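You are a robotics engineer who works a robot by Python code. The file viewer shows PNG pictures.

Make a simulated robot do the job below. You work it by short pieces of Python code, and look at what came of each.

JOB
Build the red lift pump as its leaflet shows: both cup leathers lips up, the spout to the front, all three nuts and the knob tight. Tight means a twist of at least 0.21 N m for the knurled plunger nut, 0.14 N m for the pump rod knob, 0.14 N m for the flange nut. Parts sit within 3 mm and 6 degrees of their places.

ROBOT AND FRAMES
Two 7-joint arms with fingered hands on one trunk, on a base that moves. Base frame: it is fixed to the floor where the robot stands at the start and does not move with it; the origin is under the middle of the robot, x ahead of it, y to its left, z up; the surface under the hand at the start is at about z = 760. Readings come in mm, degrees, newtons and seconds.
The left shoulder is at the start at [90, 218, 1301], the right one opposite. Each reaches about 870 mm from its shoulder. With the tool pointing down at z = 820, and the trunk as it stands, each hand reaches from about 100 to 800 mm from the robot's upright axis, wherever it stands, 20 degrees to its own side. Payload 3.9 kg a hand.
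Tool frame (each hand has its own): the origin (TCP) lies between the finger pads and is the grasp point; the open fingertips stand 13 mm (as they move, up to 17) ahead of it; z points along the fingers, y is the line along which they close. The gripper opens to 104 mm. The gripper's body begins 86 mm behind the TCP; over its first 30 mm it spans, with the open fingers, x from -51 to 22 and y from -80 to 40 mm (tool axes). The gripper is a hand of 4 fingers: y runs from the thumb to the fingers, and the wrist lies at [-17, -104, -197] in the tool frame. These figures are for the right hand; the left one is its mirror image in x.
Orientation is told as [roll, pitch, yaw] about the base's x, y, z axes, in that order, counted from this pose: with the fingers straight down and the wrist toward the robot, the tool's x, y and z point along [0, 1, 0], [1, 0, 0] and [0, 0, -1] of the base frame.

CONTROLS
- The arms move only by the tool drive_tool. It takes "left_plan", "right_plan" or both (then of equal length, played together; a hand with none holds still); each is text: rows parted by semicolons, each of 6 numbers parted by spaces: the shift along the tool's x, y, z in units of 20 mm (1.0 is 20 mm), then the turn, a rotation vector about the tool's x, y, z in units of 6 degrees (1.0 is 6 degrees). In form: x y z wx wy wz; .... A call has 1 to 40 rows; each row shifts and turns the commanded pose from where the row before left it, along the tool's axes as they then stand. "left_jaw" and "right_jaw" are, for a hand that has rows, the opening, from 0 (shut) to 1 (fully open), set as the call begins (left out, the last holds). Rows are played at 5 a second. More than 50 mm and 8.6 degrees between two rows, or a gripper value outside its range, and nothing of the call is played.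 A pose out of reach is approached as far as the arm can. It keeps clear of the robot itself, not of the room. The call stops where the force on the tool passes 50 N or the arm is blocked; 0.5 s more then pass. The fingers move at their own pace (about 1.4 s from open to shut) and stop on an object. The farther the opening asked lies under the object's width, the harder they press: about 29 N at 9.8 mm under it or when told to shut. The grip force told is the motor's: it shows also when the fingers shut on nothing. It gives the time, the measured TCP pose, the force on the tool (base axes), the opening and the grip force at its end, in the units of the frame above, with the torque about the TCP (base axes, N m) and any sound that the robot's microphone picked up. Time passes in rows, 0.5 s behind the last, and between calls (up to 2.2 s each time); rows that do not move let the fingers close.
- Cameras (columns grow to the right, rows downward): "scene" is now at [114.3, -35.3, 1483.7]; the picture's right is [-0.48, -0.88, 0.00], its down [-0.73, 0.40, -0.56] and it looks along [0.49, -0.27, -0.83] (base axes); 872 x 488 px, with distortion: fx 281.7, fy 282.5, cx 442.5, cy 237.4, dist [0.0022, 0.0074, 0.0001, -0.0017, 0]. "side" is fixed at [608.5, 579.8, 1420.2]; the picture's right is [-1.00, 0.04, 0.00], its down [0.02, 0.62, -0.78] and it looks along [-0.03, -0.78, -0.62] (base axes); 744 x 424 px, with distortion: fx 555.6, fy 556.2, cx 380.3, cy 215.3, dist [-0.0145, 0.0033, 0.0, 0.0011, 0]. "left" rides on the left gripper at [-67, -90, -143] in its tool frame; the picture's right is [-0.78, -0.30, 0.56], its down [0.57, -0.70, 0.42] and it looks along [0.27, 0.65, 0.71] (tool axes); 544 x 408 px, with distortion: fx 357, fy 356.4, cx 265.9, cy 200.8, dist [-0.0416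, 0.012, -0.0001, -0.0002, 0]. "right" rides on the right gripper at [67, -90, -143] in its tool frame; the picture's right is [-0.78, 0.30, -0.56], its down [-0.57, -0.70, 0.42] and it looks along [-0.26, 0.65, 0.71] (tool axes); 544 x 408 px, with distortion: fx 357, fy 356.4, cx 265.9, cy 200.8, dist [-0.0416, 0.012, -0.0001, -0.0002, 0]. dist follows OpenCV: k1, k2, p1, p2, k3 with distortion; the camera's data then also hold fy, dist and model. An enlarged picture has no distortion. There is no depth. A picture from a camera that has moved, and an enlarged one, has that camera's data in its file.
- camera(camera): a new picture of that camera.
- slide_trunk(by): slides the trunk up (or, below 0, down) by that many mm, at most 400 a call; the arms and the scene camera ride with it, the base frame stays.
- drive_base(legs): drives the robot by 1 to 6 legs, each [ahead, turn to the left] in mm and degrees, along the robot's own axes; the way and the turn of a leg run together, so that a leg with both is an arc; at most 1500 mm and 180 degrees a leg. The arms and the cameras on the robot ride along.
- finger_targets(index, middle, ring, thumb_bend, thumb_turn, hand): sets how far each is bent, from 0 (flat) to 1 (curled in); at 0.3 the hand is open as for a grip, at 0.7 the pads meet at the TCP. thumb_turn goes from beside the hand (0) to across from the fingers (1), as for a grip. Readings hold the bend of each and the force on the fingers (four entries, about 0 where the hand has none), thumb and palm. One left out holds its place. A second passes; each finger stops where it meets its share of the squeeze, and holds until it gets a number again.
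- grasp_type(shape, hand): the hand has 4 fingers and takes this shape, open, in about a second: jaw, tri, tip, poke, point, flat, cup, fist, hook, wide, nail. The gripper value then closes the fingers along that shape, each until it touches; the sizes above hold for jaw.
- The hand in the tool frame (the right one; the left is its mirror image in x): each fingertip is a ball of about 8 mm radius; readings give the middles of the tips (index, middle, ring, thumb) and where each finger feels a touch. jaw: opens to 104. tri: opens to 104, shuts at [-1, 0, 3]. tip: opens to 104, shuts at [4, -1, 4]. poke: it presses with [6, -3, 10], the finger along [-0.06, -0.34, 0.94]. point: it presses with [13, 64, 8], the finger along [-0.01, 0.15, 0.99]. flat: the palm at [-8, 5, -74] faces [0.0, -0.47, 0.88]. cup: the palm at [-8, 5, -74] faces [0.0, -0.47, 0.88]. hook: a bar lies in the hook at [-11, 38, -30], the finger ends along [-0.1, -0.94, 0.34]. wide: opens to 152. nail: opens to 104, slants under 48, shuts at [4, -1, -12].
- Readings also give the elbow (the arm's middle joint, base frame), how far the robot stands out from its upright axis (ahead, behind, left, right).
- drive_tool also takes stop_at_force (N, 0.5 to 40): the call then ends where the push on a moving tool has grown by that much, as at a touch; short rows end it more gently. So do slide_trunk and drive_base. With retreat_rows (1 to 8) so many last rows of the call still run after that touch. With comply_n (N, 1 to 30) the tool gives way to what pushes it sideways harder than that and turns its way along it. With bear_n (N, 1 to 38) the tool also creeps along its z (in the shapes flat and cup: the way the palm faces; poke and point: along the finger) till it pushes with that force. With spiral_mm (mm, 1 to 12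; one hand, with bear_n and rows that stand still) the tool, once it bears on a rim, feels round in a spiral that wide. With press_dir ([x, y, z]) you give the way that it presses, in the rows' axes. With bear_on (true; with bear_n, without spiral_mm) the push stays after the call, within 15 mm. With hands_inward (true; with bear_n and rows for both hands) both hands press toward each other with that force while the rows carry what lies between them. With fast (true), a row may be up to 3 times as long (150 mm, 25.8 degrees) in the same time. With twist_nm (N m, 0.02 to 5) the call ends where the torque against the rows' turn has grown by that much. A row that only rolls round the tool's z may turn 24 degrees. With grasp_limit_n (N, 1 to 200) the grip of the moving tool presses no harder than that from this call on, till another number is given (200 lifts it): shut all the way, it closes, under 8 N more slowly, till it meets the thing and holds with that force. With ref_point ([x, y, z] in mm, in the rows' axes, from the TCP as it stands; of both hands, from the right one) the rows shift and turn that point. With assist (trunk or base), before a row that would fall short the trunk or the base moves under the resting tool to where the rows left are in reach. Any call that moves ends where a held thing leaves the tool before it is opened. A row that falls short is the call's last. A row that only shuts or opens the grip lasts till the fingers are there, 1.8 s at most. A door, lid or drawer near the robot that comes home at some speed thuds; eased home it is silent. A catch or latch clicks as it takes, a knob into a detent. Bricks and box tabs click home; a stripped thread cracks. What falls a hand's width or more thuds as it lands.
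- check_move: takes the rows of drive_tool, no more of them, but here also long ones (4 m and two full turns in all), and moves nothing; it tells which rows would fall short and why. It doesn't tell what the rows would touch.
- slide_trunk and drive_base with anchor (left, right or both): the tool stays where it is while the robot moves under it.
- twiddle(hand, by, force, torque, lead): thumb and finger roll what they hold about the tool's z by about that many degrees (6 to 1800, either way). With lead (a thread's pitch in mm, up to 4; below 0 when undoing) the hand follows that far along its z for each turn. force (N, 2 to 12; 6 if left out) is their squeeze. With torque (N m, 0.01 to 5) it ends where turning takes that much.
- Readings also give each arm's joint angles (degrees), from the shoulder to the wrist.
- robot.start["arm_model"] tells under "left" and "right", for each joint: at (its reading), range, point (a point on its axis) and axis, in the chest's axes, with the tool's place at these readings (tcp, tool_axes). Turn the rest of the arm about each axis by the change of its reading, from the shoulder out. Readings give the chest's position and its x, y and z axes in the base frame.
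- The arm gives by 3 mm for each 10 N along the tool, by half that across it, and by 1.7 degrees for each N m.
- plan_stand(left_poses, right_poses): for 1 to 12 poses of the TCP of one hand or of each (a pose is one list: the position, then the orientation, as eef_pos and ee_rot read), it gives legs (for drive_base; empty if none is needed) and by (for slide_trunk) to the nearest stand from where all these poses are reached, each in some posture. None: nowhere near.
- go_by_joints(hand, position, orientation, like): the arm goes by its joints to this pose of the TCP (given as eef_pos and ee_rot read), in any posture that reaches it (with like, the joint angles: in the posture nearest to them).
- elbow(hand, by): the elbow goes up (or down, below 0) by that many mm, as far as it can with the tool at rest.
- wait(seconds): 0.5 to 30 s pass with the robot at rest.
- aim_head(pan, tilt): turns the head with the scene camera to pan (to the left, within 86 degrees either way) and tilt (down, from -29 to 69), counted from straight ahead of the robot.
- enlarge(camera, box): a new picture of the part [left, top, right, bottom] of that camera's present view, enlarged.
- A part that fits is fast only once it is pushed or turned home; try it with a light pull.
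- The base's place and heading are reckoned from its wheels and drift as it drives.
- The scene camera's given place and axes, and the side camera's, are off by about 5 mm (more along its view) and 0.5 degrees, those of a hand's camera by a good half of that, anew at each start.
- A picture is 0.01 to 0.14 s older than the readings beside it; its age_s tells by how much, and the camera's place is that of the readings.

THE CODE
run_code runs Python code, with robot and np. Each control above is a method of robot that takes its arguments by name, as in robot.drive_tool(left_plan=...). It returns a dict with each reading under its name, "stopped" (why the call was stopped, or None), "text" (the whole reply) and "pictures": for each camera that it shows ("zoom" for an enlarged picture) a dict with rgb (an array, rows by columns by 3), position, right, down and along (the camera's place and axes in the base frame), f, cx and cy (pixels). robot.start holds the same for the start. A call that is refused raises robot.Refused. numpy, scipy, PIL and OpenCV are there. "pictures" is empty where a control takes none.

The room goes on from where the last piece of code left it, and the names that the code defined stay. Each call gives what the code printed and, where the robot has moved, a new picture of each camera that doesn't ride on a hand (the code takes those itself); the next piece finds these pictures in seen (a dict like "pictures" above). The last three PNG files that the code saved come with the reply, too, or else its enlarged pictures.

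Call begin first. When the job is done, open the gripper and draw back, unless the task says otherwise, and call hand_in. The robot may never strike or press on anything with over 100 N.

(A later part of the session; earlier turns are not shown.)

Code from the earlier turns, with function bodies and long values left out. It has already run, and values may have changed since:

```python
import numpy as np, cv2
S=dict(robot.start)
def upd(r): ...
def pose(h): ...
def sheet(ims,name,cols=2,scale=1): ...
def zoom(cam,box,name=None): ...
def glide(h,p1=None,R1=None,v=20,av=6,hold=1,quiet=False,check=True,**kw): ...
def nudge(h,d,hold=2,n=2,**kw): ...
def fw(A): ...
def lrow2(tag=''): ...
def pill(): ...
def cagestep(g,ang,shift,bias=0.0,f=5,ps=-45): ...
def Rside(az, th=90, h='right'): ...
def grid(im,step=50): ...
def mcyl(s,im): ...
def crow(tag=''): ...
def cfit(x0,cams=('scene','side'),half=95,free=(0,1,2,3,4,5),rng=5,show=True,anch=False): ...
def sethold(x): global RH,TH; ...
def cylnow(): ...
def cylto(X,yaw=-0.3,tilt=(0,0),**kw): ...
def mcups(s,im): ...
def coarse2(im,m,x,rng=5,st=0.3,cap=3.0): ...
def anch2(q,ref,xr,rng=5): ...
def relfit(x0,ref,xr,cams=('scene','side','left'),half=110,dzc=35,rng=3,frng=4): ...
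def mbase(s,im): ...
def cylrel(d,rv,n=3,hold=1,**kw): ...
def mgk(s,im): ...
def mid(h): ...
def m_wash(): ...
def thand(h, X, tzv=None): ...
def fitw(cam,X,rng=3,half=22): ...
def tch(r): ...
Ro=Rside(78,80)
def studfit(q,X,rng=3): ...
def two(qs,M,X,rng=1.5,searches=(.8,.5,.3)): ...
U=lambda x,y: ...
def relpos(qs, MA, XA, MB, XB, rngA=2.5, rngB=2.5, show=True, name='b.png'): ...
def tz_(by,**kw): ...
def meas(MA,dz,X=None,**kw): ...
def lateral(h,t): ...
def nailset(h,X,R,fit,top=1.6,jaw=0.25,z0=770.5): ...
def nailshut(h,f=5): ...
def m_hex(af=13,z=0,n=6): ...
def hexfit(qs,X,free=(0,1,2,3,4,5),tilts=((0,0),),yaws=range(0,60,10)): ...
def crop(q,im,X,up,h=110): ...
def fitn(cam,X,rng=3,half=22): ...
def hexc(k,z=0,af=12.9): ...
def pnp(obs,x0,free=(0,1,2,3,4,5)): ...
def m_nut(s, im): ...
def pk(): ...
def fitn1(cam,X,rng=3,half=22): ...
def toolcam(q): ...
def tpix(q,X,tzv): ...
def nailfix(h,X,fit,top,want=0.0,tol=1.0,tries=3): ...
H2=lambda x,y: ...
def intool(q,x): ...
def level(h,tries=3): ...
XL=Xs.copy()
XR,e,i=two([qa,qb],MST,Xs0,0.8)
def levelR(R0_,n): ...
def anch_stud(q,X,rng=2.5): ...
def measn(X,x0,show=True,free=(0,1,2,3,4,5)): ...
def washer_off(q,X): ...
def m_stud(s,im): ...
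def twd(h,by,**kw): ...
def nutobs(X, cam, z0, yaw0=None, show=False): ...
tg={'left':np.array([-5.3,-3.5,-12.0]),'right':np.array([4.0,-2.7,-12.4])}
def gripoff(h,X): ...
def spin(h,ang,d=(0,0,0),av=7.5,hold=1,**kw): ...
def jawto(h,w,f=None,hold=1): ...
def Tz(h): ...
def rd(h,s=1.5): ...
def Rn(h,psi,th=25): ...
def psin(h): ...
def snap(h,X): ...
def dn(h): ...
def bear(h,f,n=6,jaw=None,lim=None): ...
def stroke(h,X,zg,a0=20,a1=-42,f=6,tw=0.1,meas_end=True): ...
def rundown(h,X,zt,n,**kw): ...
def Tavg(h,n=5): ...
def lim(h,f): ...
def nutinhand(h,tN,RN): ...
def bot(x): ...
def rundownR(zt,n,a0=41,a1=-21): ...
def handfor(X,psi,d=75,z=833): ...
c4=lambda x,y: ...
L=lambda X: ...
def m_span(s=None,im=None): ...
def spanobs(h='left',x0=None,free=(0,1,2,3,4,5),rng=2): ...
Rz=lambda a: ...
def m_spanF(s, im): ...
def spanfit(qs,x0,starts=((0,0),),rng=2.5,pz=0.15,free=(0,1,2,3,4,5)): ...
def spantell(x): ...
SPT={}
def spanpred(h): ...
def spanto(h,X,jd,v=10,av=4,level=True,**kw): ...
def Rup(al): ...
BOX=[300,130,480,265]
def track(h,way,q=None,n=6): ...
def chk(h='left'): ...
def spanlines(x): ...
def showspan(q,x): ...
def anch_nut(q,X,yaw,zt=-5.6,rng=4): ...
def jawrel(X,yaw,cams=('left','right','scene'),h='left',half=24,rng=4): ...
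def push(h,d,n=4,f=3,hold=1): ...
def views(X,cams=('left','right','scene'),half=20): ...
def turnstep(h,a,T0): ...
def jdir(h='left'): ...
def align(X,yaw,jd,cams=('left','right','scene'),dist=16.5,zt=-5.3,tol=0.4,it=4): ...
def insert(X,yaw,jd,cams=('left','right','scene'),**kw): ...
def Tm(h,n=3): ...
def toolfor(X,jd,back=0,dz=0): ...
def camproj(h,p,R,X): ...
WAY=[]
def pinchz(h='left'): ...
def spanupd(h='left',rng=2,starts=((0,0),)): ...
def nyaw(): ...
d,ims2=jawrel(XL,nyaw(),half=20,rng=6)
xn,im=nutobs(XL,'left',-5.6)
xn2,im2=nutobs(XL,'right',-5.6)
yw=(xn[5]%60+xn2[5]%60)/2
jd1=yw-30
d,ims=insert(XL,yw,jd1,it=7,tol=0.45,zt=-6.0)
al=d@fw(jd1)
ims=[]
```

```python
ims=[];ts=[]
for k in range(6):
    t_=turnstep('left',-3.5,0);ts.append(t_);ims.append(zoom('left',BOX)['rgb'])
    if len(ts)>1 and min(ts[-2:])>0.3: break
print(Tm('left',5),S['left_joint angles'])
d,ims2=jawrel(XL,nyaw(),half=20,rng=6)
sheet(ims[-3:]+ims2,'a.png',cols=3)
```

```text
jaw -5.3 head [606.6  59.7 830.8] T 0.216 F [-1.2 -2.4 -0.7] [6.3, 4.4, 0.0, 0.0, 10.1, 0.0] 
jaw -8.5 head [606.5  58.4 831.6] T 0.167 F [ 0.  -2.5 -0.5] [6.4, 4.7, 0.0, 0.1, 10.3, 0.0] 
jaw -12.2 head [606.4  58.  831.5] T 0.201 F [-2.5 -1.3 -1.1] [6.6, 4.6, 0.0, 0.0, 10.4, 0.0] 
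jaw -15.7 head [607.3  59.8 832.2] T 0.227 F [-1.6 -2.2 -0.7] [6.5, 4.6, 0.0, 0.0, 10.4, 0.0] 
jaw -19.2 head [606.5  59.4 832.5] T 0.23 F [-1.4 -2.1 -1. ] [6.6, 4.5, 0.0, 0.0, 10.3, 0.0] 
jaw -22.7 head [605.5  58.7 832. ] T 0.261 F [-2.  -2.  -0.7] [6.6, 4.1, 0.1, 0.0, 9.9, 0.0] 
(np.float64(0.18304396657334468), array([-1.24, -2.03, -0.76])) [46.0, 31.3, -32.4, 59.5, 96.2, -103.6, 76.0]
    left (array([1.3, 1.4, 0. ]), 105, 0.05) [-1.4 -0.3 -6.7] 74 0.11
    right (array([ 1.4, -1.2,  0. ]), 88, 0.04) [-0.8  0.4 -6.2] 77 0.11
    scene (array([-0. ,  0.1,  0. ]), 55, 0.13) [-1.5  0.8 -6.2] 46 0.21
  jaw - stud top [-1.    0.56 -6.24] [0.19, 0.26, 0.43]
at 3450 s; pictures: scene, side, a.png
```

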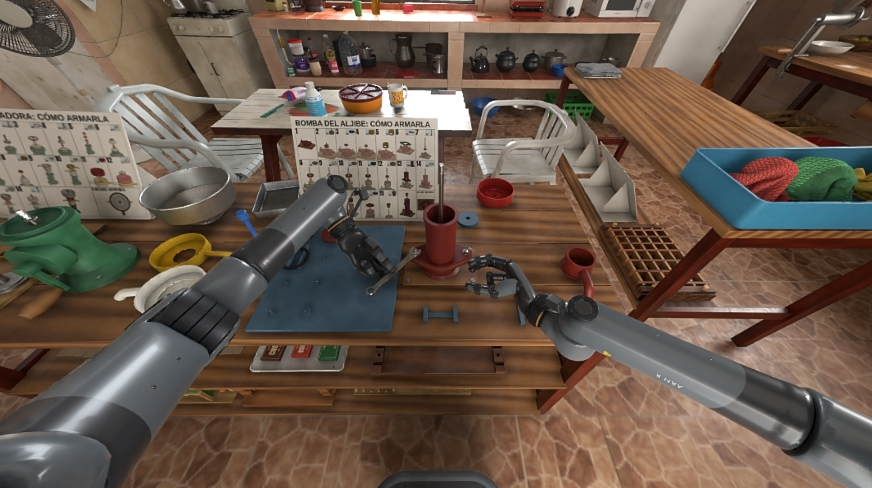

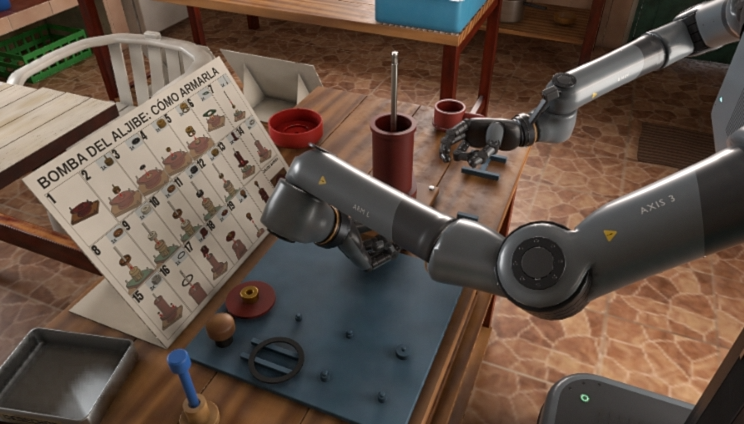

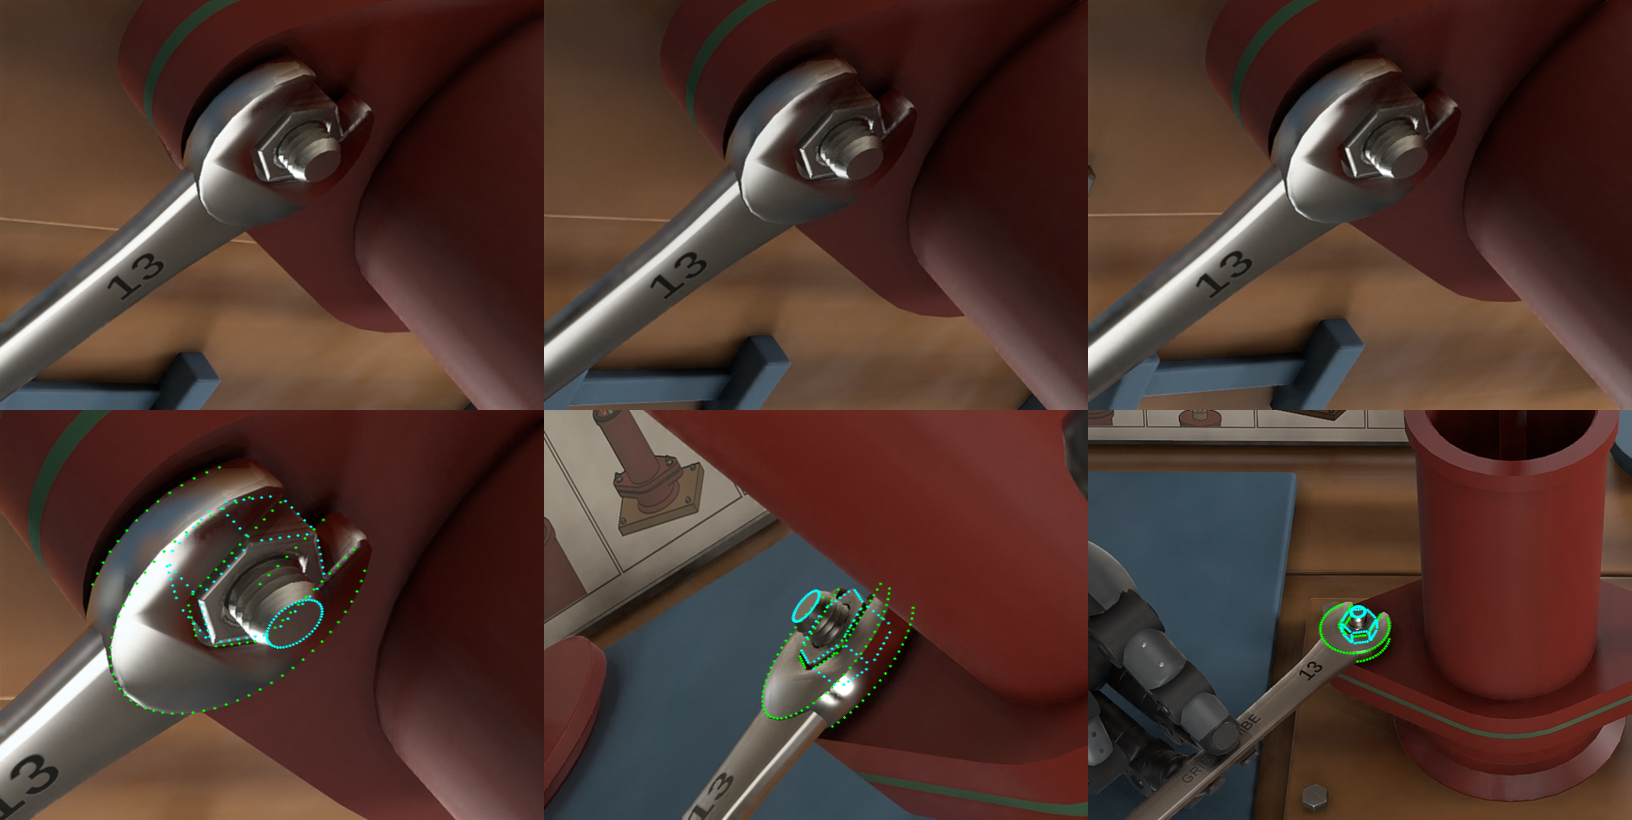

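```python
for k in range(3):
    t_=turnstep('left',-3.4,0);print('    ',S['left_joint angles'])
    if t_>0.33 or S['left_joint angles'][3]<32: break
print(Tm('left',3))
r=spin('left',3.0,av=1,hold=1)
r=push('left',-21*fw(jdir()),n=6,f=5)
xn,im=nutobs(XL,'left',-5.6);xn2,im2=nutobs(XL,'right',-5.6)
im0=spanupd(rng=4);pinchz();print(S['left_finger forces'],tch(S))
sheet([im0,im,im2],'a.png',cols=3)
```

```text
jaw -26.2 head [607.1  60.  833.3] T 0.292 F [-1.8 -2.7 -0.6] [6.8, 4.3, 0.0, 0.0, 10.1, 0.0] 
     [49.4, 29.4, -33.7, 53.6, 95.3, -105.7, 71.1]
jaw -29.6 head [607.4  60.2 832.4] T 0.274 F [-1.6 -2.8 -0.6] [6.4, 4.5, 0.1, 0.0, 10.2, 0.1] 
     [53.7, 26.6, -35.3, 45.0, 94.0, -108.1, 65.1]
jaw -32.9 head [605.5  58.6 830.5] T 0.465 F [-4.5 -3.2 -0.7] [6.3, 4.3, 0.0, 0.0, 9.9, 0.0] 
     [59.3, 22.5, -37.3, 33.4, 92.3, -109.9, 57.6]
(np.float64(0.4772020669946588), array([-4.71, -3.23, -0.6 ]))
left p [534.4 131.3 832.2] rpy [-24.3  85.9  19.3] F [-1.2 -0.3 -1. ] T [-0.02  0.02 -0.03] w 0.0 gf 13.1 ff [6.8, 4.4, 0.0, 0.1, 10.2, 0.0] stop: None
  nut top -5.76 yaw 2.8 0.67 (array([ 2.5, -0.7,  0. ]), 91, 0.05)
  nut top -5.5 yaw 3.9 0.72 (array([ 1.4, -1.2,  0. ]), 84, 0.08)
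  in tool [-81.4   2.3   2.4] 99 0.06  head [588.8  70.  831.4] jaw dir -28.7 ring end up 1.0 roll 0.2
  handle middle at the pinch [0.  0.8 6.1] axis [ 1.   -0.05  0.04] normal [-0.05 -1.   -0.07]
[6.8, 4.4, 0.0, 0.1, 10.2, 0.0] ['left_touch: [[-8.4, 2.8, 2.5], [11.1, 1.0, 3.4], -, [0.1, -2.3, 3.9]]']
at 3461 s; pictures: scene, side, a.png
```

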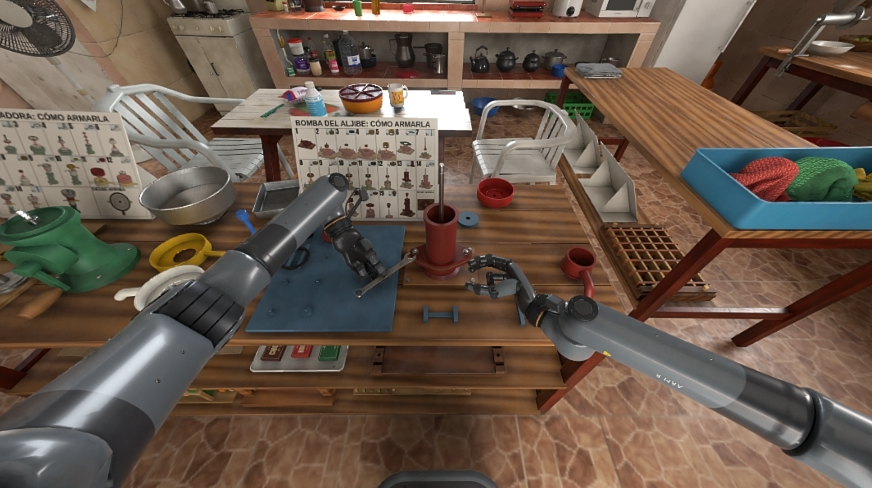

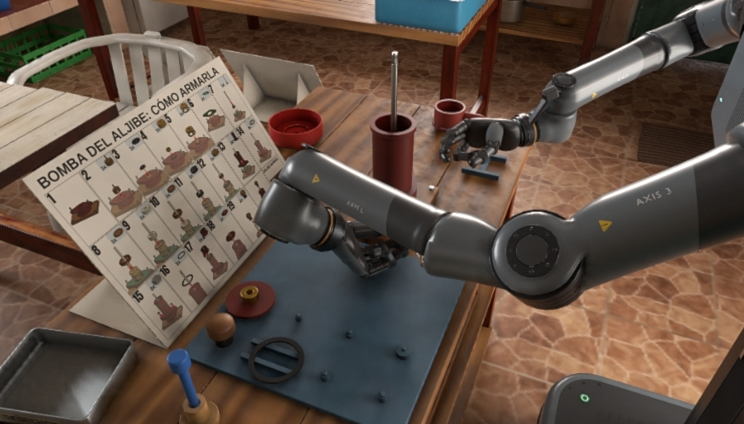

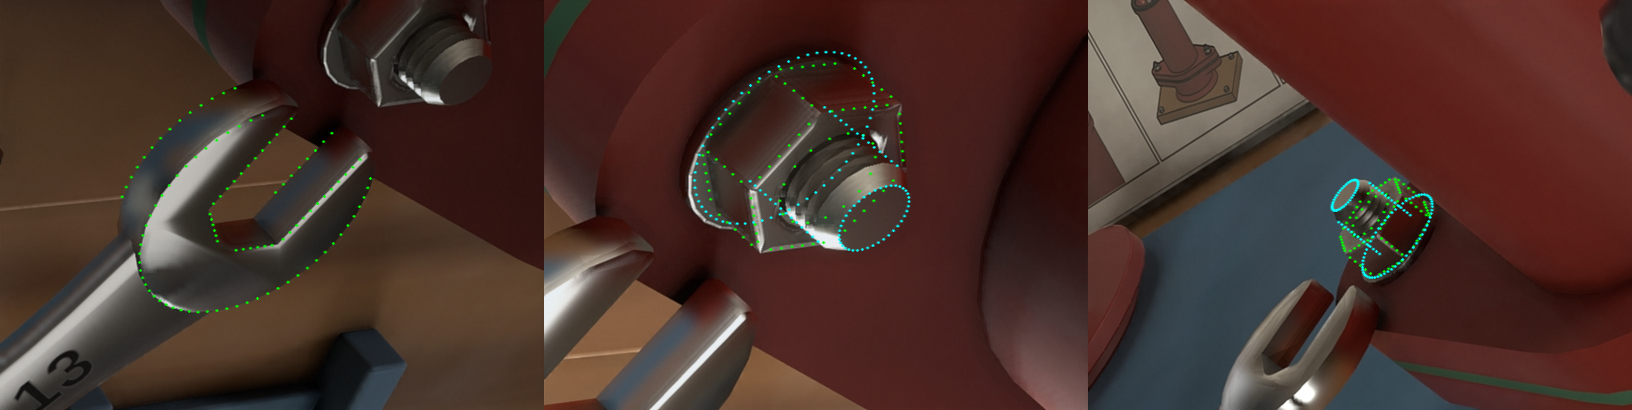

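```python
tz_(25);ims=[]
glide('right',[490,-220,960],Ro,v=25,quiet=True)
glide('right',[560,-280,980],[0,0,45],v=25,av=7,quiet=True)
glide('right',[625,-250,980],[0,0,85],v=25,av=7);print(S['right_joint angles'])
glide('left',[480,170,900],Rup(-100),v=14,av=6,quiet=True)
glide('left',[480,190,920],Rside(-85,80,'left'),v=16,av=7,quiet=True)
glide('left',[475,150,915],[0,0,0],v=16,av=7,quiet=True);chk()
for k in (2,4,6,8):
    P_,R_=WAY[k];glide('left',P_+[0,0,-10],R_,v=14,av=7,quiet=True);print(pose('left')[0].round(0),S['left_joint angles'],S['left_finger forces'])
im0=spanupd(rng=7,starts=((0,0),(0,3),(0,-3)));pinchz()
xn,im=nutobs(XR,'right',-5.4)
sheet(ims+[im0,im],'a.png',cols=3)
```

```text
right p [ 624.2 -251.3  980.4] rpy [ 0.1  0.1 85.2] F [ 0.4 -0.2  0.7] T [-0.03 -0.03  0.  ] w 35.6 gf 0.0 ff [0.0, 0.1, 0.0, 0.1, 0.1, 0.0] stop: None
[52.3, 56.2, -32.2, 79.2, 102.4, -86.3, -58.1]
    [6.1, 4.3, 0.0, 0.0, 10.4, 0.0] ['left_touch: [[-8.6, 3.0, 3.0], [11.0, 1.9, 2.5], -, [-0.1, -1.7, 3.9]]'] [16.4, 50.9, -38.9, 137.6, 18.0, -88.4, 61.6]
[459.  85. 930.] [32.9, 53.1, -58.1, 140.5, 16.8, -83.7, 28.5] [6.2, 4.6, 0.0, 0.0, 10.6, 0.0]
[467.  23. 942.] [49.9, 49.4, -75.7, 138.1, 14.4, -79.5, -7.1] [6.2, 4.1, 0.0, 0.1, 10.3, 0.0]
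[465. -35. 947.] [66.0, 44.7, -92.9, 134.9, 12.1, -74.5, -42.2] [6.1, 4.7, 0.0, 0.0, 10.2, 0.0]
[453. -88. 932.] [81.3, 38.9, -108.5, 131.4, 11.4, -68.4, -77.0] [6.3, 4.7, 0.0, 0.0, 10.1, 0.1]
  in tool [-81.4   1.1   2.5] 103 0.07  head [498.5 -20.9 934. ] jaw dir 73.8 ring end up -0.1 roll -2.5
  handle middle at the pinch [0.  0.2 4.7] axis [ 1.   -0.04  0.03] normal [-0.04 -1.   -0.08]
  nut top -5.4 yaw 21.1 0.63 (array([ 1.7, -1.3,  0. ]), 98, 0.09)
at 3492 s; pictures: scene, side, a.png
```

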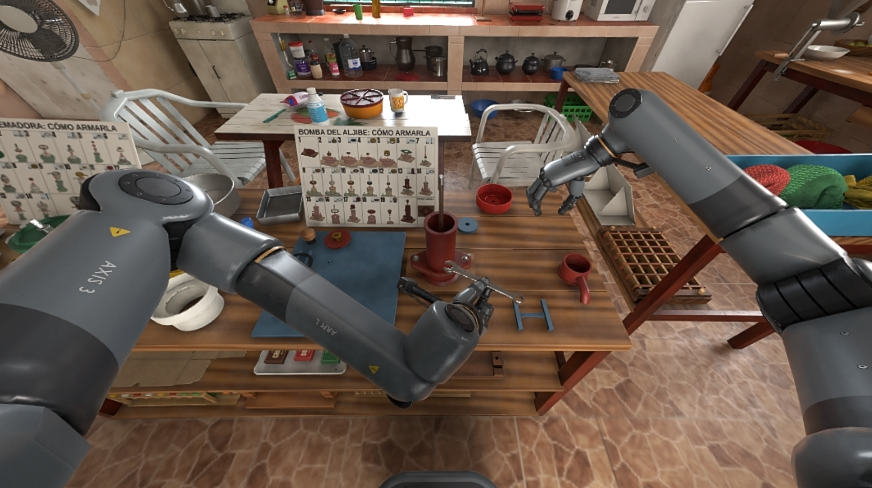

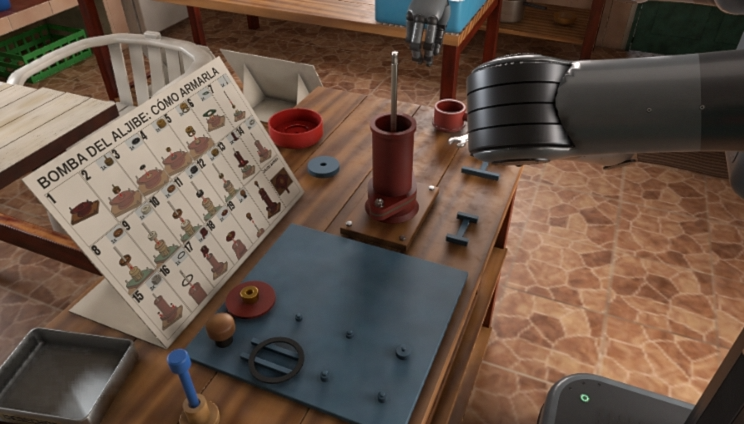

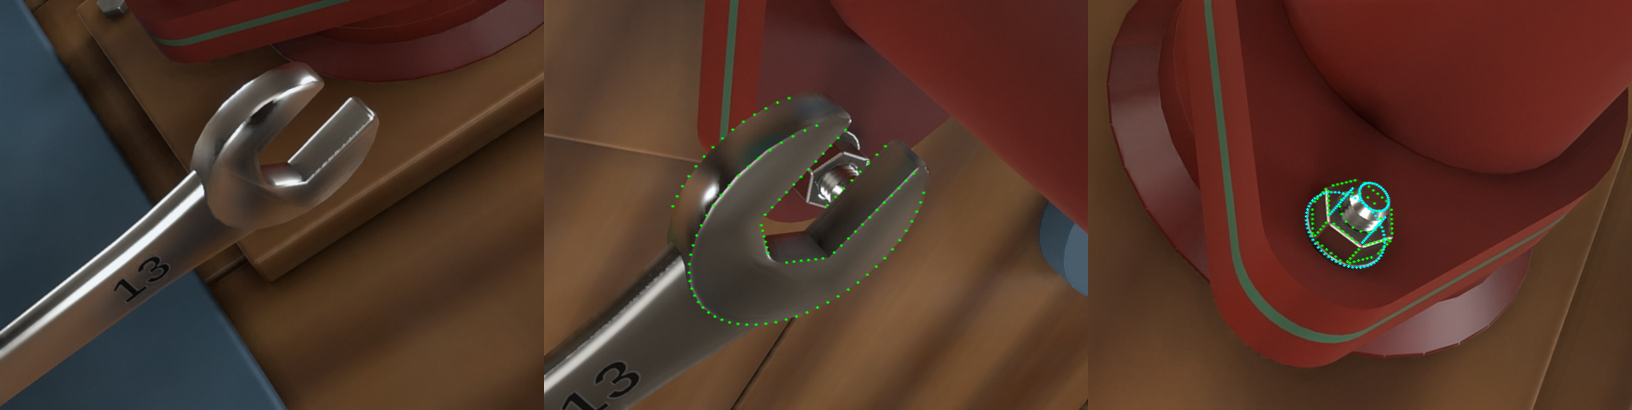

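```python
upd(robot.elbow(hand='left',by=-70))
r=spanto('left',[540,-105,890],88,v=12,av=5)
r=spanto('left',XR+[0,0,18]-24*fw(112),112,v=10,av=4,stop_at_force=3)
if r.get('stopped'): raise RuntimeError('touch')
im0=spanupd(rng=4);pinchz()
r=spanto('left',XR+[0,0,16]-22*fw(112),112,v=10,av=4,stop_at_force=3)
r=upd(robot.slide_trunk(by=-21,stop_at_force=2));print(r['stopped'],S['left_joint angles'])
xn,im=nutobs(XR,'left',-5.6);xn2,im2=nutobs(XR,'right',-5.6)
yw=(xn[5]%60+xn2[5]%60)/2;jd1=yw+90;print(yw)
d,ims=insert(XR,yw,jd1,it=8,tol=0.4,zt=-6.2);al=d@fw(jd1);print('along',al)
sheet(ims,'a.png',cols=3)
```

```text
at [ 541.2 -105.4  891.3] F [ 0.2  0.2 -1.3] [66.2, 12.1, -95.1, 98.0, 11.6, -77.8, -82.4] 
  at [616.5 -90.4 857.5] F [-0.1  0.9 -0.9] [72.6, -6.9, -97.1, 57.5, 26.7, -73.9, -73.0] 
  in tool [-81.4   2.2   2.7] 104 0.04  head [615.5 -89.5 857.3] jaw dir 112.5 ring end up 0.8 roll -1.0
  handle middle at the pinch [0.  0.4 5.1] axis [ 1.   -0.06  0.03] normal [-0.05 -1.   -0.05]
  at [613.3 -89.  856. ] F [-0.5  0.6  0.4] [72.2, -7.1, -98.1, 57.6, 25.9, -74.6, -72.6] 
None [72.7, -7.4, -99.1, 57.2, 26.9, -74.1, -71.9]
  nut top -5.35 yaw 24.6 0.66 (array([-1.7, -0.1,  0. ]), 93, 0.07)
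  nut top -5.21 yaw 26.4 0.7 (array([ 2.4, -0.9,  0. ]), 93, 0.09)
25.463082818710944
    left (array([-1.7, -0.1,  0. ]), 101, 0.06) [  9.7 -20.7  -5.3] 95 0.07
    right (array([ 2.4, -1. ,  0. ]), 80, 0.12) [  7.7 -20.6  -4.9] 86 0.07
    scene (array([-2.5,  0.5,  0. ]), 56, 0.16) [  8.4 -21.8  -4.9] 47 0.21
  jaw - stud top [  7.44 -21.47  -3.71] [0.27, 0.13, 0.17]
  along -22.6 side 2.51 up 2.49 jaw 112.3
    left (array([-3.4,  0.5,  0. ]), 96, 0.07) [  9.2 -14.4  -8.2] 93 0.07
    right (array([ 1.4, -2.1,  0. ]), 83, 0.11) [  6.5 -14.7  -6.9] 85 0.07
    scene (array([-2.4,  0.3,  0. ]), 49, 0.21) [  7.  -15.2  -6.9] 47 0.21
  jaw - stud top [  6.43 -15.12  -6.26] [0.15, 0.15, 0.02]
  along -16.4 side 0.7 up -0.06 jaw 112.3
    left (array([-3.5,  0.5,  0. ]), 98, 0.07) [  9.3 -14.4  -8.4] 92 0.07
    right (array([ 1.4, -2.1,  0. ]), 79, 0.09) [  6.6 -14.8  -7.1] 80 0.06
    scene (array([-2.5,  0.1,  0. ]), 50, 0.22) [  7.  -15.1  -7.1] 47 0.21
  jaw - stud top [  6.62 -15.03  -6.6 ] [0.18, 0.17, 0.05]
  along -16.4 side 0.49 up -0.4 jaw 112.4
    left (array([-2.9,  0.9,  0. ]), 103, 0.05) [  9.5 -14.6  -8.8] 89 0.06
    right (array([ 1.3, -2.1,  0. ]), 79, 0.09) [  6.9 -14.4  -8.1] 84 0.06
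    scene (array([-2.5,  0.5,  0. ]), 52, 0.21) [  7.6 -15.8  -8.1] 47 0.21
  jaw - stud top [  6.59 -15.48  -6.81] [0.28, 0.13, 0.18]
  along -16.8 side 0.7 up -0.61 jaw 112.1
    left (array([-1.6,  0.7,  0. ]), 90, 0.07) [  8.8 -14.3  -7.8] 92 0.07
    right (array([ 1.3, -2.1,  0. ]), 75, 0.09) [  7.5 -13.6  -8.2] 81 0.07
    scene (array([-2.5,  0.5,  0. ]), 50, 0.23) [  8.3 -15.1  -8.2] 46 0.23
  jaw - stud top [  7.11 -14.81  -6.71] [0.21, 0.11, 0.12]
  along -16.4 side -0.05 up -0.51 jaw 112.4
left p [ 616.  -161.   829.8] rpy [-44.2  85.7 141.4] F [-0.8  0.2 -0.6] T [ 0.   -0.01  0.01] w 0.0 gf 12.9 ff [6.3, 5.1, 0.1, 0.1, 10.4, 0.1] stop: stopped in row 3 (left hand): the force on the tool changed by as much as was asked; the commanded pose now lies on the row's line, as far along as the tool got
    left (array([-1.9,  0.9,  0. ]), 86, 0.06) [  8.3 -12.4  -8.2] 81 0.1
    right (array([ 1.4, -2.1,  0. ]), 84, 0.09) [  5.9 -11.9  -7.8] 81 0.07
    scene (array([-2.9,  0.2,  0. ]), 46, 0.25) [  7.  -13.3  -7.8] 58 0.16
  jaw - stud top [  5.68 -13.04  -6.37] [0.1, 0.14, 0.06]
along -14.211011563620923
at 3511 s; pictures: scene, side, a.png
```

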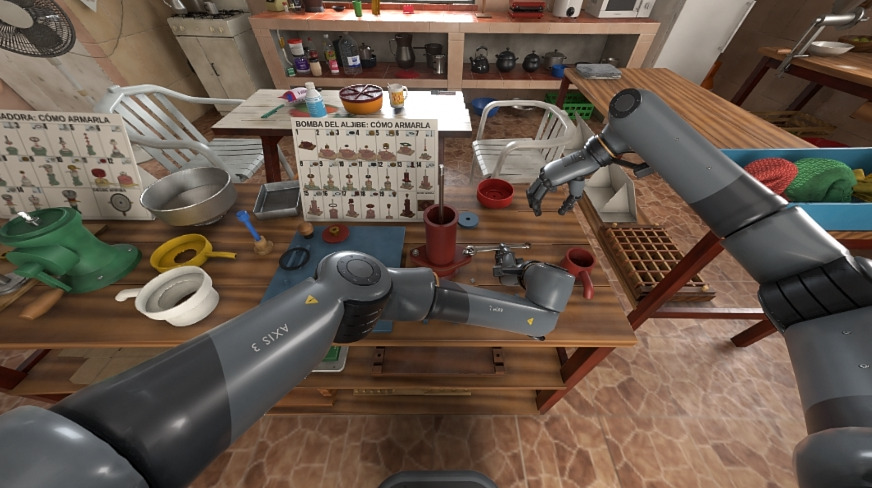

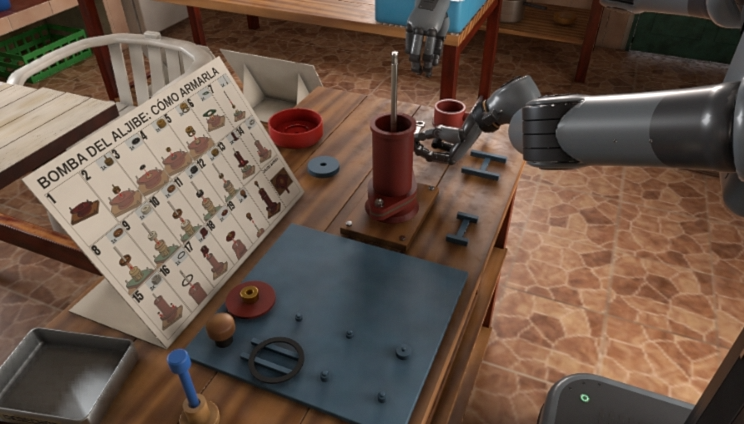

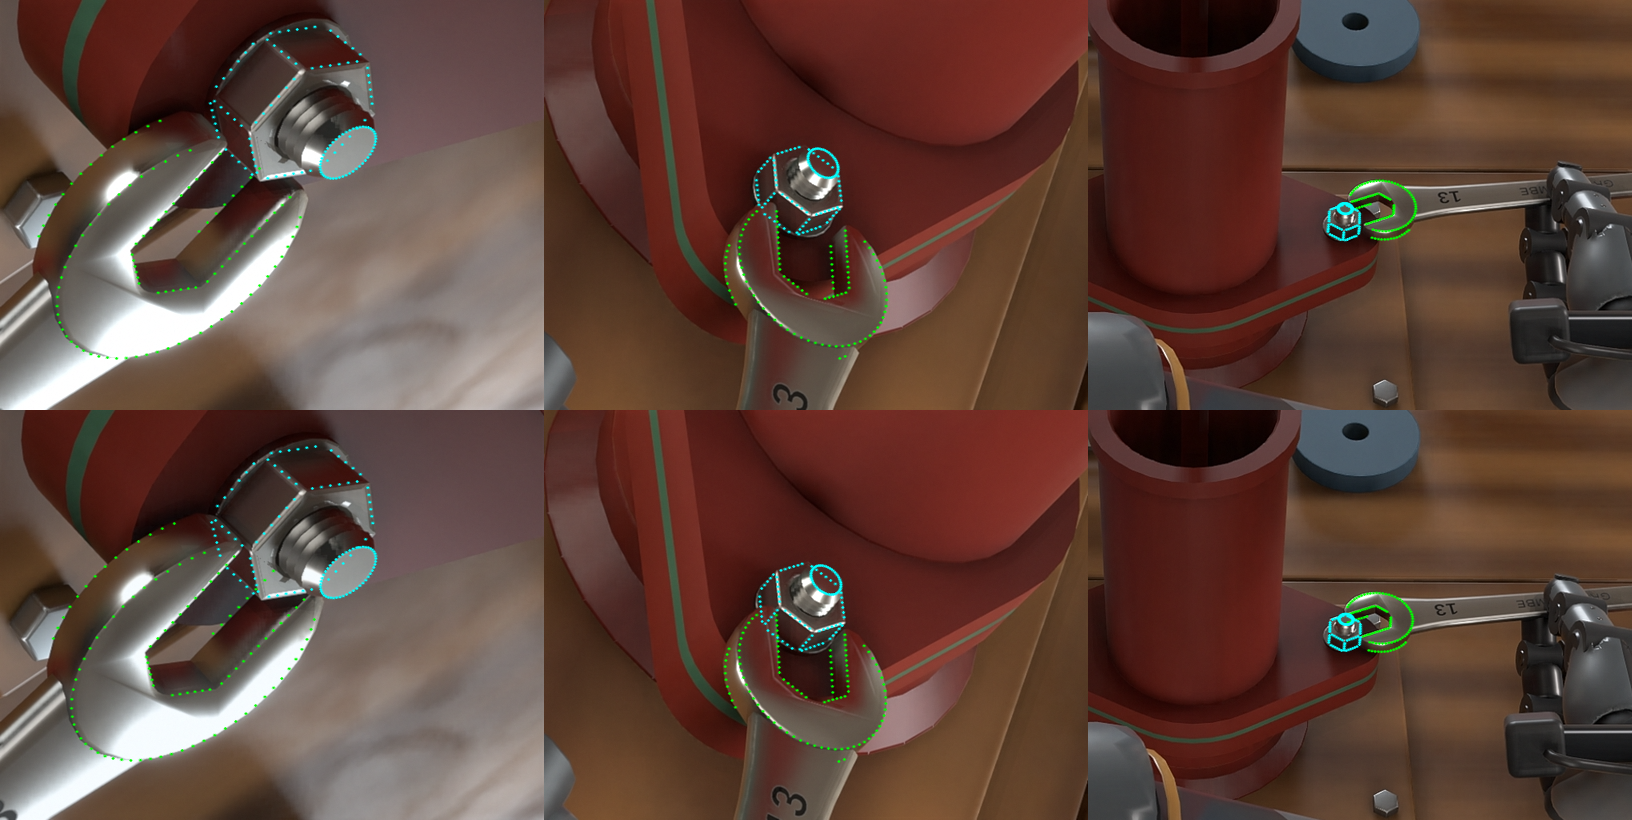

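```python
tg['left']=SPT['left'][0].copy()
spin('left',2.6,d=-1.2*fw(jd1)+0.6*fw(jd1-90),av=1,hold=2)
for k in range(4):
    d,ims=jawrel(XR,yw,half=20);print(d@fw(jd1),d@fw(jd1+90),jdir())
    if d@fw(jd1)>-12.5: break
    if k: nudge('left',-1*fw(jd1)-np.sign(d@fw(jd1+90)+0.2)*0.5*fw(jd1+90),n=2,hold=1)
    r=push('left',5*fw(jd1),n=5,f=2.5)
al=d@fw(jd1)
if al>-12.5:
    r=push('left',(-al-0.7)*fw(jd1),n=6,f=2.5);d,ims2=jawrel(XR,yw,half=20);al=d@fw(jd1);print(al);ims+=ims2
sheet(ims,'a.png',cols=3)
```

```text
left (array([-1.5,  1.1,  0. ]), 87, 0.08) [  9.5 -12.7  -8.5] 73 0.1
    right (array([ 1.4, -2.1,  0. ]), 82, 0.09) [  7.  -11.8  -8.5] 81 0.1
    scene (array([-2.4,  0.3,  0. ]), 57, 0.19) [  8.  -13.9  -8.5] 58 0.17
  jaw - stud top [  6.48 -13.57  -6.45] [0.21, 0.09, 0.19]
-15.039622776693891 -0.011568354785398237 115.01899652228308
left p [ 619.9 -158.1  829.9] rpy [-44.7  85.5 143.7] F [-0.4 -1.3 -0.7] T [-0.04 -0.01  0.  ] w 0.0 gf 13.0 ff [6.3, 5.2, 0.0, 0.0, 10.5, 0.0] stop: None
    left (array([-1.7,  1.5,  0. ]), 86, 0.05) [ 6.8 -9.1 -7.8] 74 0.07
    right (array([ 1.4, -2.1,  0. ]), 76, 0.09) [ 5.  -8.7 -7.4] 75 0.09
    scene (array([-2.4,  0.5,  0. ]), 46, 0.22) [ 5.5 -9.8 -7.4] 55 0.18
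  jaw - stud top [ 4.7  -9.66 -6.4 ] [0.12, 0.04, 0.13]
-10.745408164908408 -0.09035010247532774 115.11829702438709
left p [ 616.1 -147.6  830. ] rpy [-44.6  85.6 143.5] F [ 1.3 -2.5 -0.5] T [-0.03 -0.01 -0.04] w 0.1 gf 13.4 ff [6.4, 4.9, 0.0, 0.0, 10.9, 0.1] stop: None
    left (array([-3.3,  1.7,  0. ]), 83, 0.08) [ 5.3  0.2 -9.6] 82 0.11
    right (array([ 1.4, -2. ,  0. ]), 77, 0.08) [ 0.9  0.1 -7.5] 70 0.14
    scene (array([-2.7,  0.6,  0. ]), 53, 0.17) [ 1.7 -1.2 -7.5] 51 0.19
  jaw - stud top [ 0.66 -1.03 -6.24] [0.05, 0.02, 0.05]
-1.2173980047124546
at 3515 s; pictures: scene, side, a.png
```

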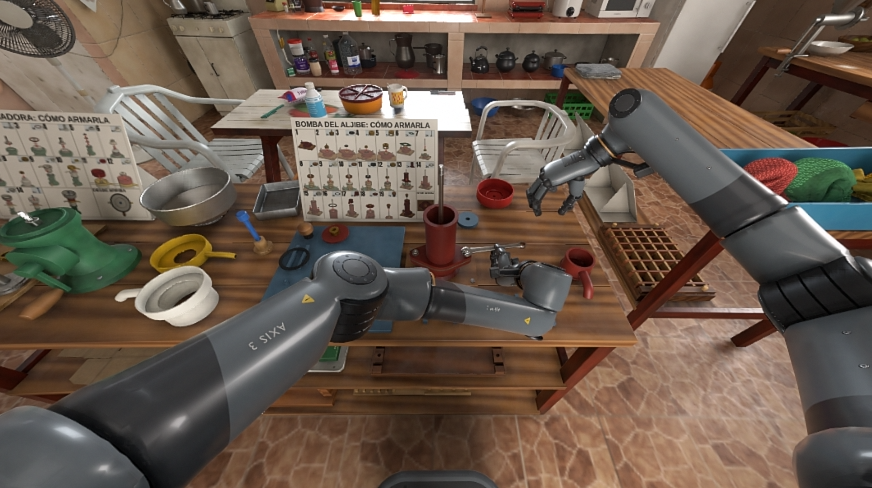

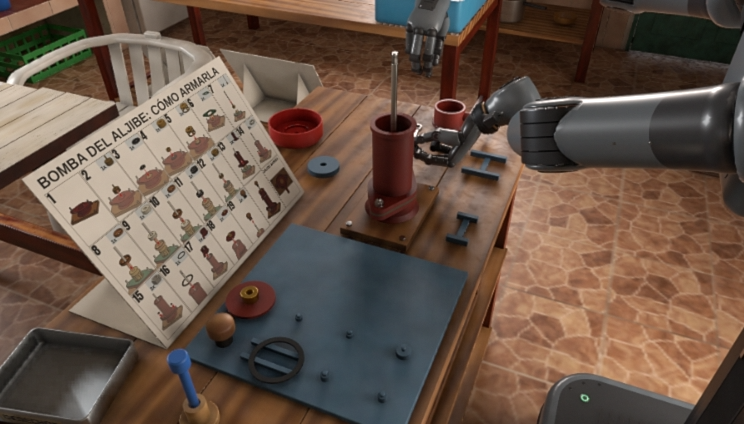

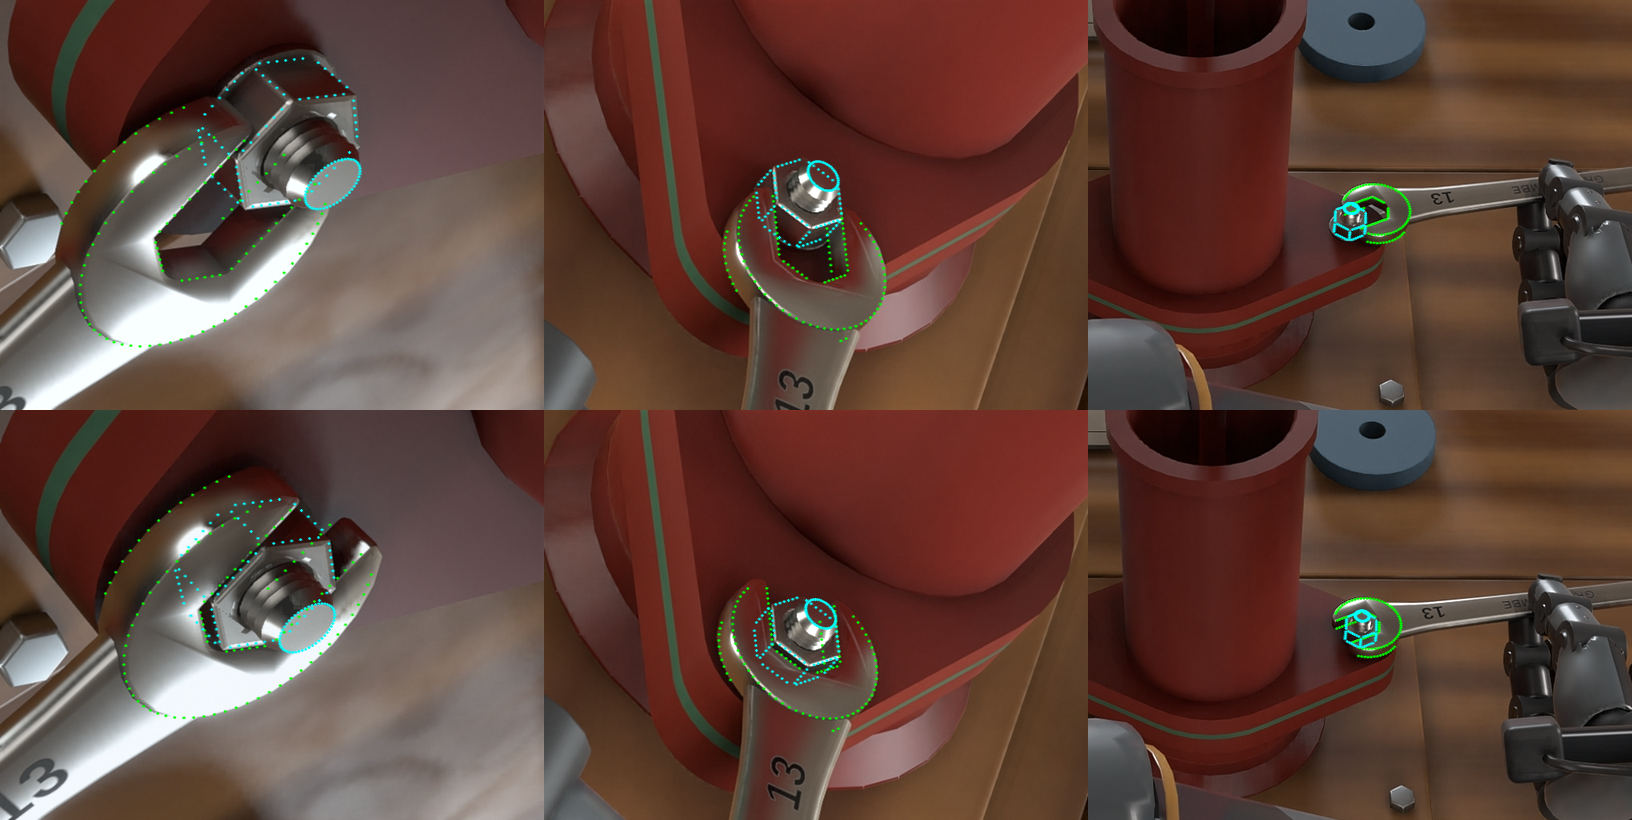

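```python
tg['left']=SPT['left'][0]+SPT['left'][1]@np.array([0.8,0,0]);ims=[];ts=[]
for k in range(16):
    t_=turnstep('left',-3,0);ts.append(t_);ims.append(zoom('left',BOX)['rgb'])
    if t_>0.36 or (len(ts)>2 and min(ts[-3:])>0.26): break
print(Tm('left',4),S['left_joint angles'])
d,ims2=jawrel(XR,nyaw(),half=20,rng=6)
sheet(ims[-3:]+ims2,'a.png',cols=3)
```

```text
jaw 112.0 head [606.6 -67.5 832.8] T 0.03 F [ 1.  -2.6 -0.9] [6.9, 4.6, 0.0, 0.0, 10.8, 0.1] 
jaw 109.1 head [606.8 -68.  832.6] T 0.044 F [ 0.8 -2.1 -0.8] [6.6, 4.7, 0.0, 0.0, 10.6, 0.1] 
jaw 106.2 head [605.2 -67.6 831.6] T 0.028 F [ 0.4 -2.4 -1. ] [6.9, 5.0, 0.1, 0.0, 10.9, 0.0] 
jaw 102.8 head [606.7 -67.9 833.8] T 0.069 F [ 1.1 -0.3 -0.8] [6.9, 5.0, 0.0, 0.1, 10.9, 0.0] 
jaw 99.9 head [606.5 -67.6 831.4] T 0.025 F [ 0.1 -2.1 -0.6] [6.7, 4.7, 0.0, 0.1, 10.6, 0.1] 
jaw 96.9 head [606.8 -67.9 832.3] T 0.041 F [ 0.4 -2.1 -1. ] [6.5, 4.7, 0.1, 0.0, 10.6, 0.0] 
jaw 93.8 head [606.5 -68.8 831.3] T 0.078 F [ 0.3 -2.  -0.6] [6.1, 4.9, 0.1, 0.0, 10.4, 0.0] 
jaw 91.0 head [606.1 -67.8 832.3] T 0.052 F [ 0.3 -2.3 -0.7] [6.0, 5.0, 0.0, 0.0, 10.4, 0.0] 
jaw 87.9 head [607.6 -68.  830.7] T 0.089 F [ 0.5 -1.6 -0.9] [5.9, 4.9, 0.0, 0.0, 10.3, 0.1] 
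jaw 84.9 head [605.5 -67.5 831.7] T 0.072 F [ 1.  -0.7 -0.8] [6.1, 4.8, 0.0, 0.0, 10.2, 0.1] 
jaw 81.7 head [605.6 -67.8 832. ] T 0.05 F [ 1.  -0.1 -0.4] [6.0, 4.9, 0.1, 0.0, 10.2, 0.0] 
jaw 79.1 head [605.6 -68.  831.8] T 0.078 F [ 1.1  0.3 -0.7] [6.1, 4.6, 0.1, 0.0, 10.1, 0.1] 
jaw 75.7 head [606.5 -67.1 831.9] T 0.063 F [ 0.6 -0.5 -0.6] [6.7, 5.1, 0.0, 0.0, 11.0, 0.0] 
jaw 73.1 head [607.1 -65.9 830.4] T 0.095 F [ 1.  -0.7 -0.8] [6.4, 5.1, 0.0, 0.0, 10.8, 0.0] 
jaw 69.4 head [605.9 -67.  831.4] T 0.112 F [ 1.1 -0.8 -0.6] [5.7, 5.7, 0.0, 0.0, 11.0, 0.0] 
jaw 66.8 head [605.6 -67.8 831.6] T 0.087 F [ 0.5 -1.2 -0.2] [5.5, 5.7, 0.1, 0.0, 11.0, 0.1] 
(np.float64(0.07555825100949777), array([ 0.11, -0.98, -0.5 ])) [73.7, 30.7, -109.2, 101.4, 1.0, -44.6, -81.0]
    left (array([-3. ,  2.6,  0. ]), 86, 0.1) [ 2.4 -2.9 -8.8] 73 0.1
    right (array([ 1.3, -2.1,  0. ]), 65, 0.09) [-0.3  0.4 -7.8] 69 0.13
    scene (array([-1. , -1.3,  0. ]), 33, 0.24) [-0.7  0.5 -7.8] 47 0.2
  jaw - stud top [-0.79 -0.29 -6.79] [0.88, 0.39, 1.04]
at 3549 s; pictures: scene, side, a.png
```

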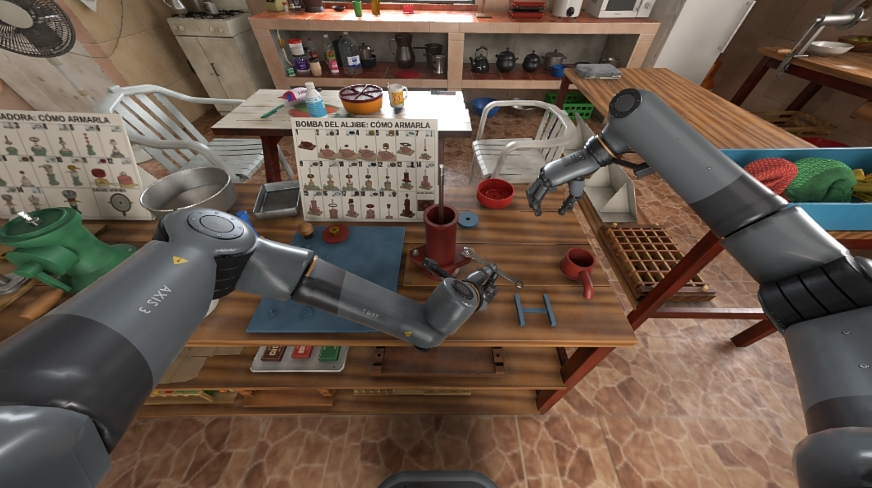

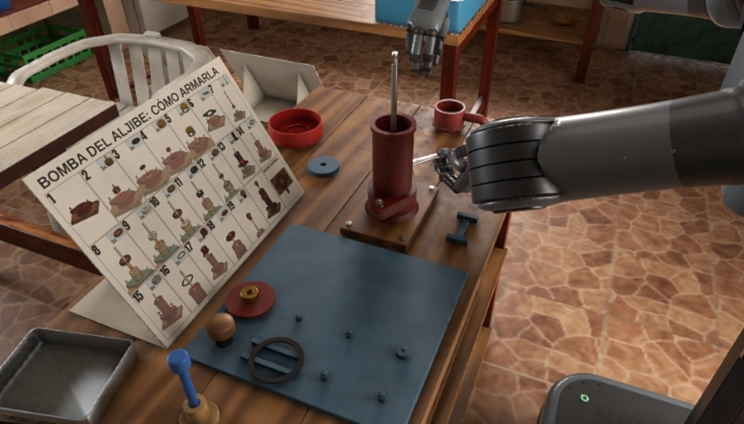

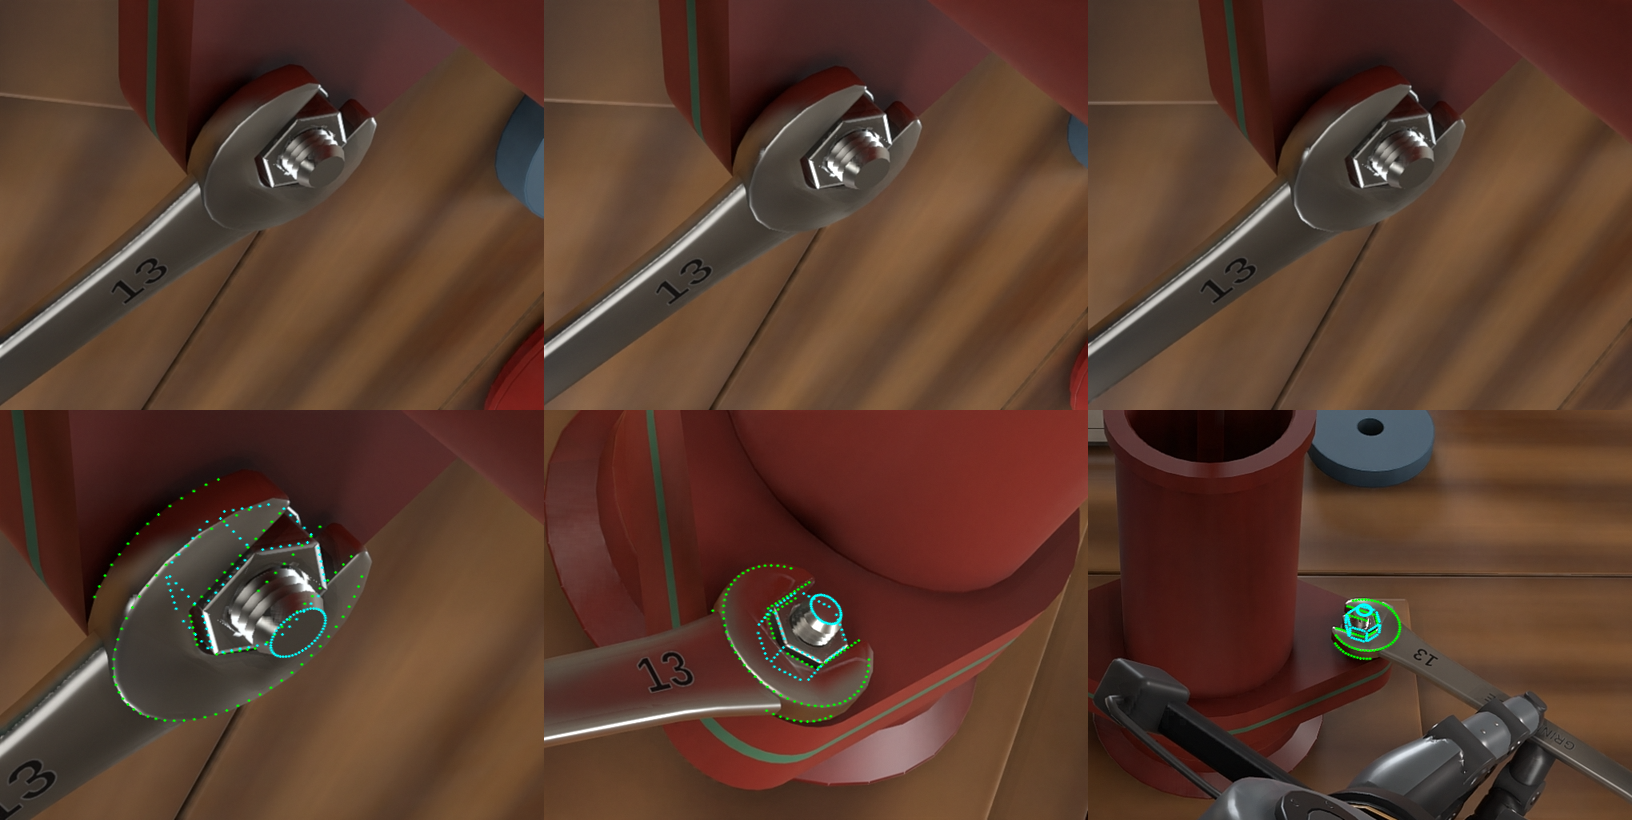

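```python
ims=[];ts=[]
for k in range(5):
    t_=turnstep('left',-3.6,0);ts.append(t_);ims.append(zoom('left',BOX)['rgb'])
    if t_>0.36: break
print(S['left_joint angles'])
r=spin('left',2.5,av=1,hold=1)
r=push('left',-21*fw(jdir()),n=6,f=5)
xn2,im2=nutobs(XR,'right',-5.6)
im0=spanupd(rng=4);pinchz()
sheet([ims[-1],im0,im2],'a.png',cols=3)
```

```text
jaw 63.1 head [606.1 -66.6 832. ] T 0.099 F [ 1.1 -0.5 -0.7] [5.3, 5.3, 0.0, 0.0, 10.0, 0.0] 
jaw 59.8 head [606.2 -67.1 832.2] T 0.079 F [ 0.8 -0.4 -0.2] [5.1, 5.2, 0.0, 0.1, 9.9, 0.1] 
jaw 56.0 head [604.3 -66.3 832.3] T 0.11 F [ 2.2  0.2 -0.2] [5.7, 5.2, 0.0, 0.0, 10.3, 0.0] 
jaw 52.4 head [606.  -67.8 831.1] T 0.123 F [ 1.6 -0.5 -0.3] [5.3, 5.3, 0.0, 0.0, 10.4, 0.0] 
jaw 48.7 head [606.5 -66.9 830.6] T 0.08 F [ 0.7 -0.7 -0.2] [5.2, 5.6, 0.0, 0.0, 10.5, 0.0] 
[73.1, 40.9, -110.4, 102.3, -9.6, -22.8, -86.4]
left p [ 524.5 -126.7  828.6] rpy [-45.9  85.6  78.5] F [-0.6 -0.5  0.1] T [-0.02  0.01  0.04] w 0.1 gf 13.2 ff [0.1, 0.0, 0.0, 0.0, 0.0, 0.0] stop: None
  nut top -5.12 yaw 22.3 0.82 (array([ 1.3, -2.1,  0. ]), 87, 0.08)
  in tool [-79.8   2.3   0.2] 0 9  head [589.2 -80.8 831.7] jaw dir 51.1 ring end up -0.1 roll -0.1
  handle middle at the pinch [0.  0.4 5.1] axis [ 1.   -0.06  0.03] normal [-0.05 -1.   -0.05]
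at 3564 s; pictures: scene, side, a.png
```

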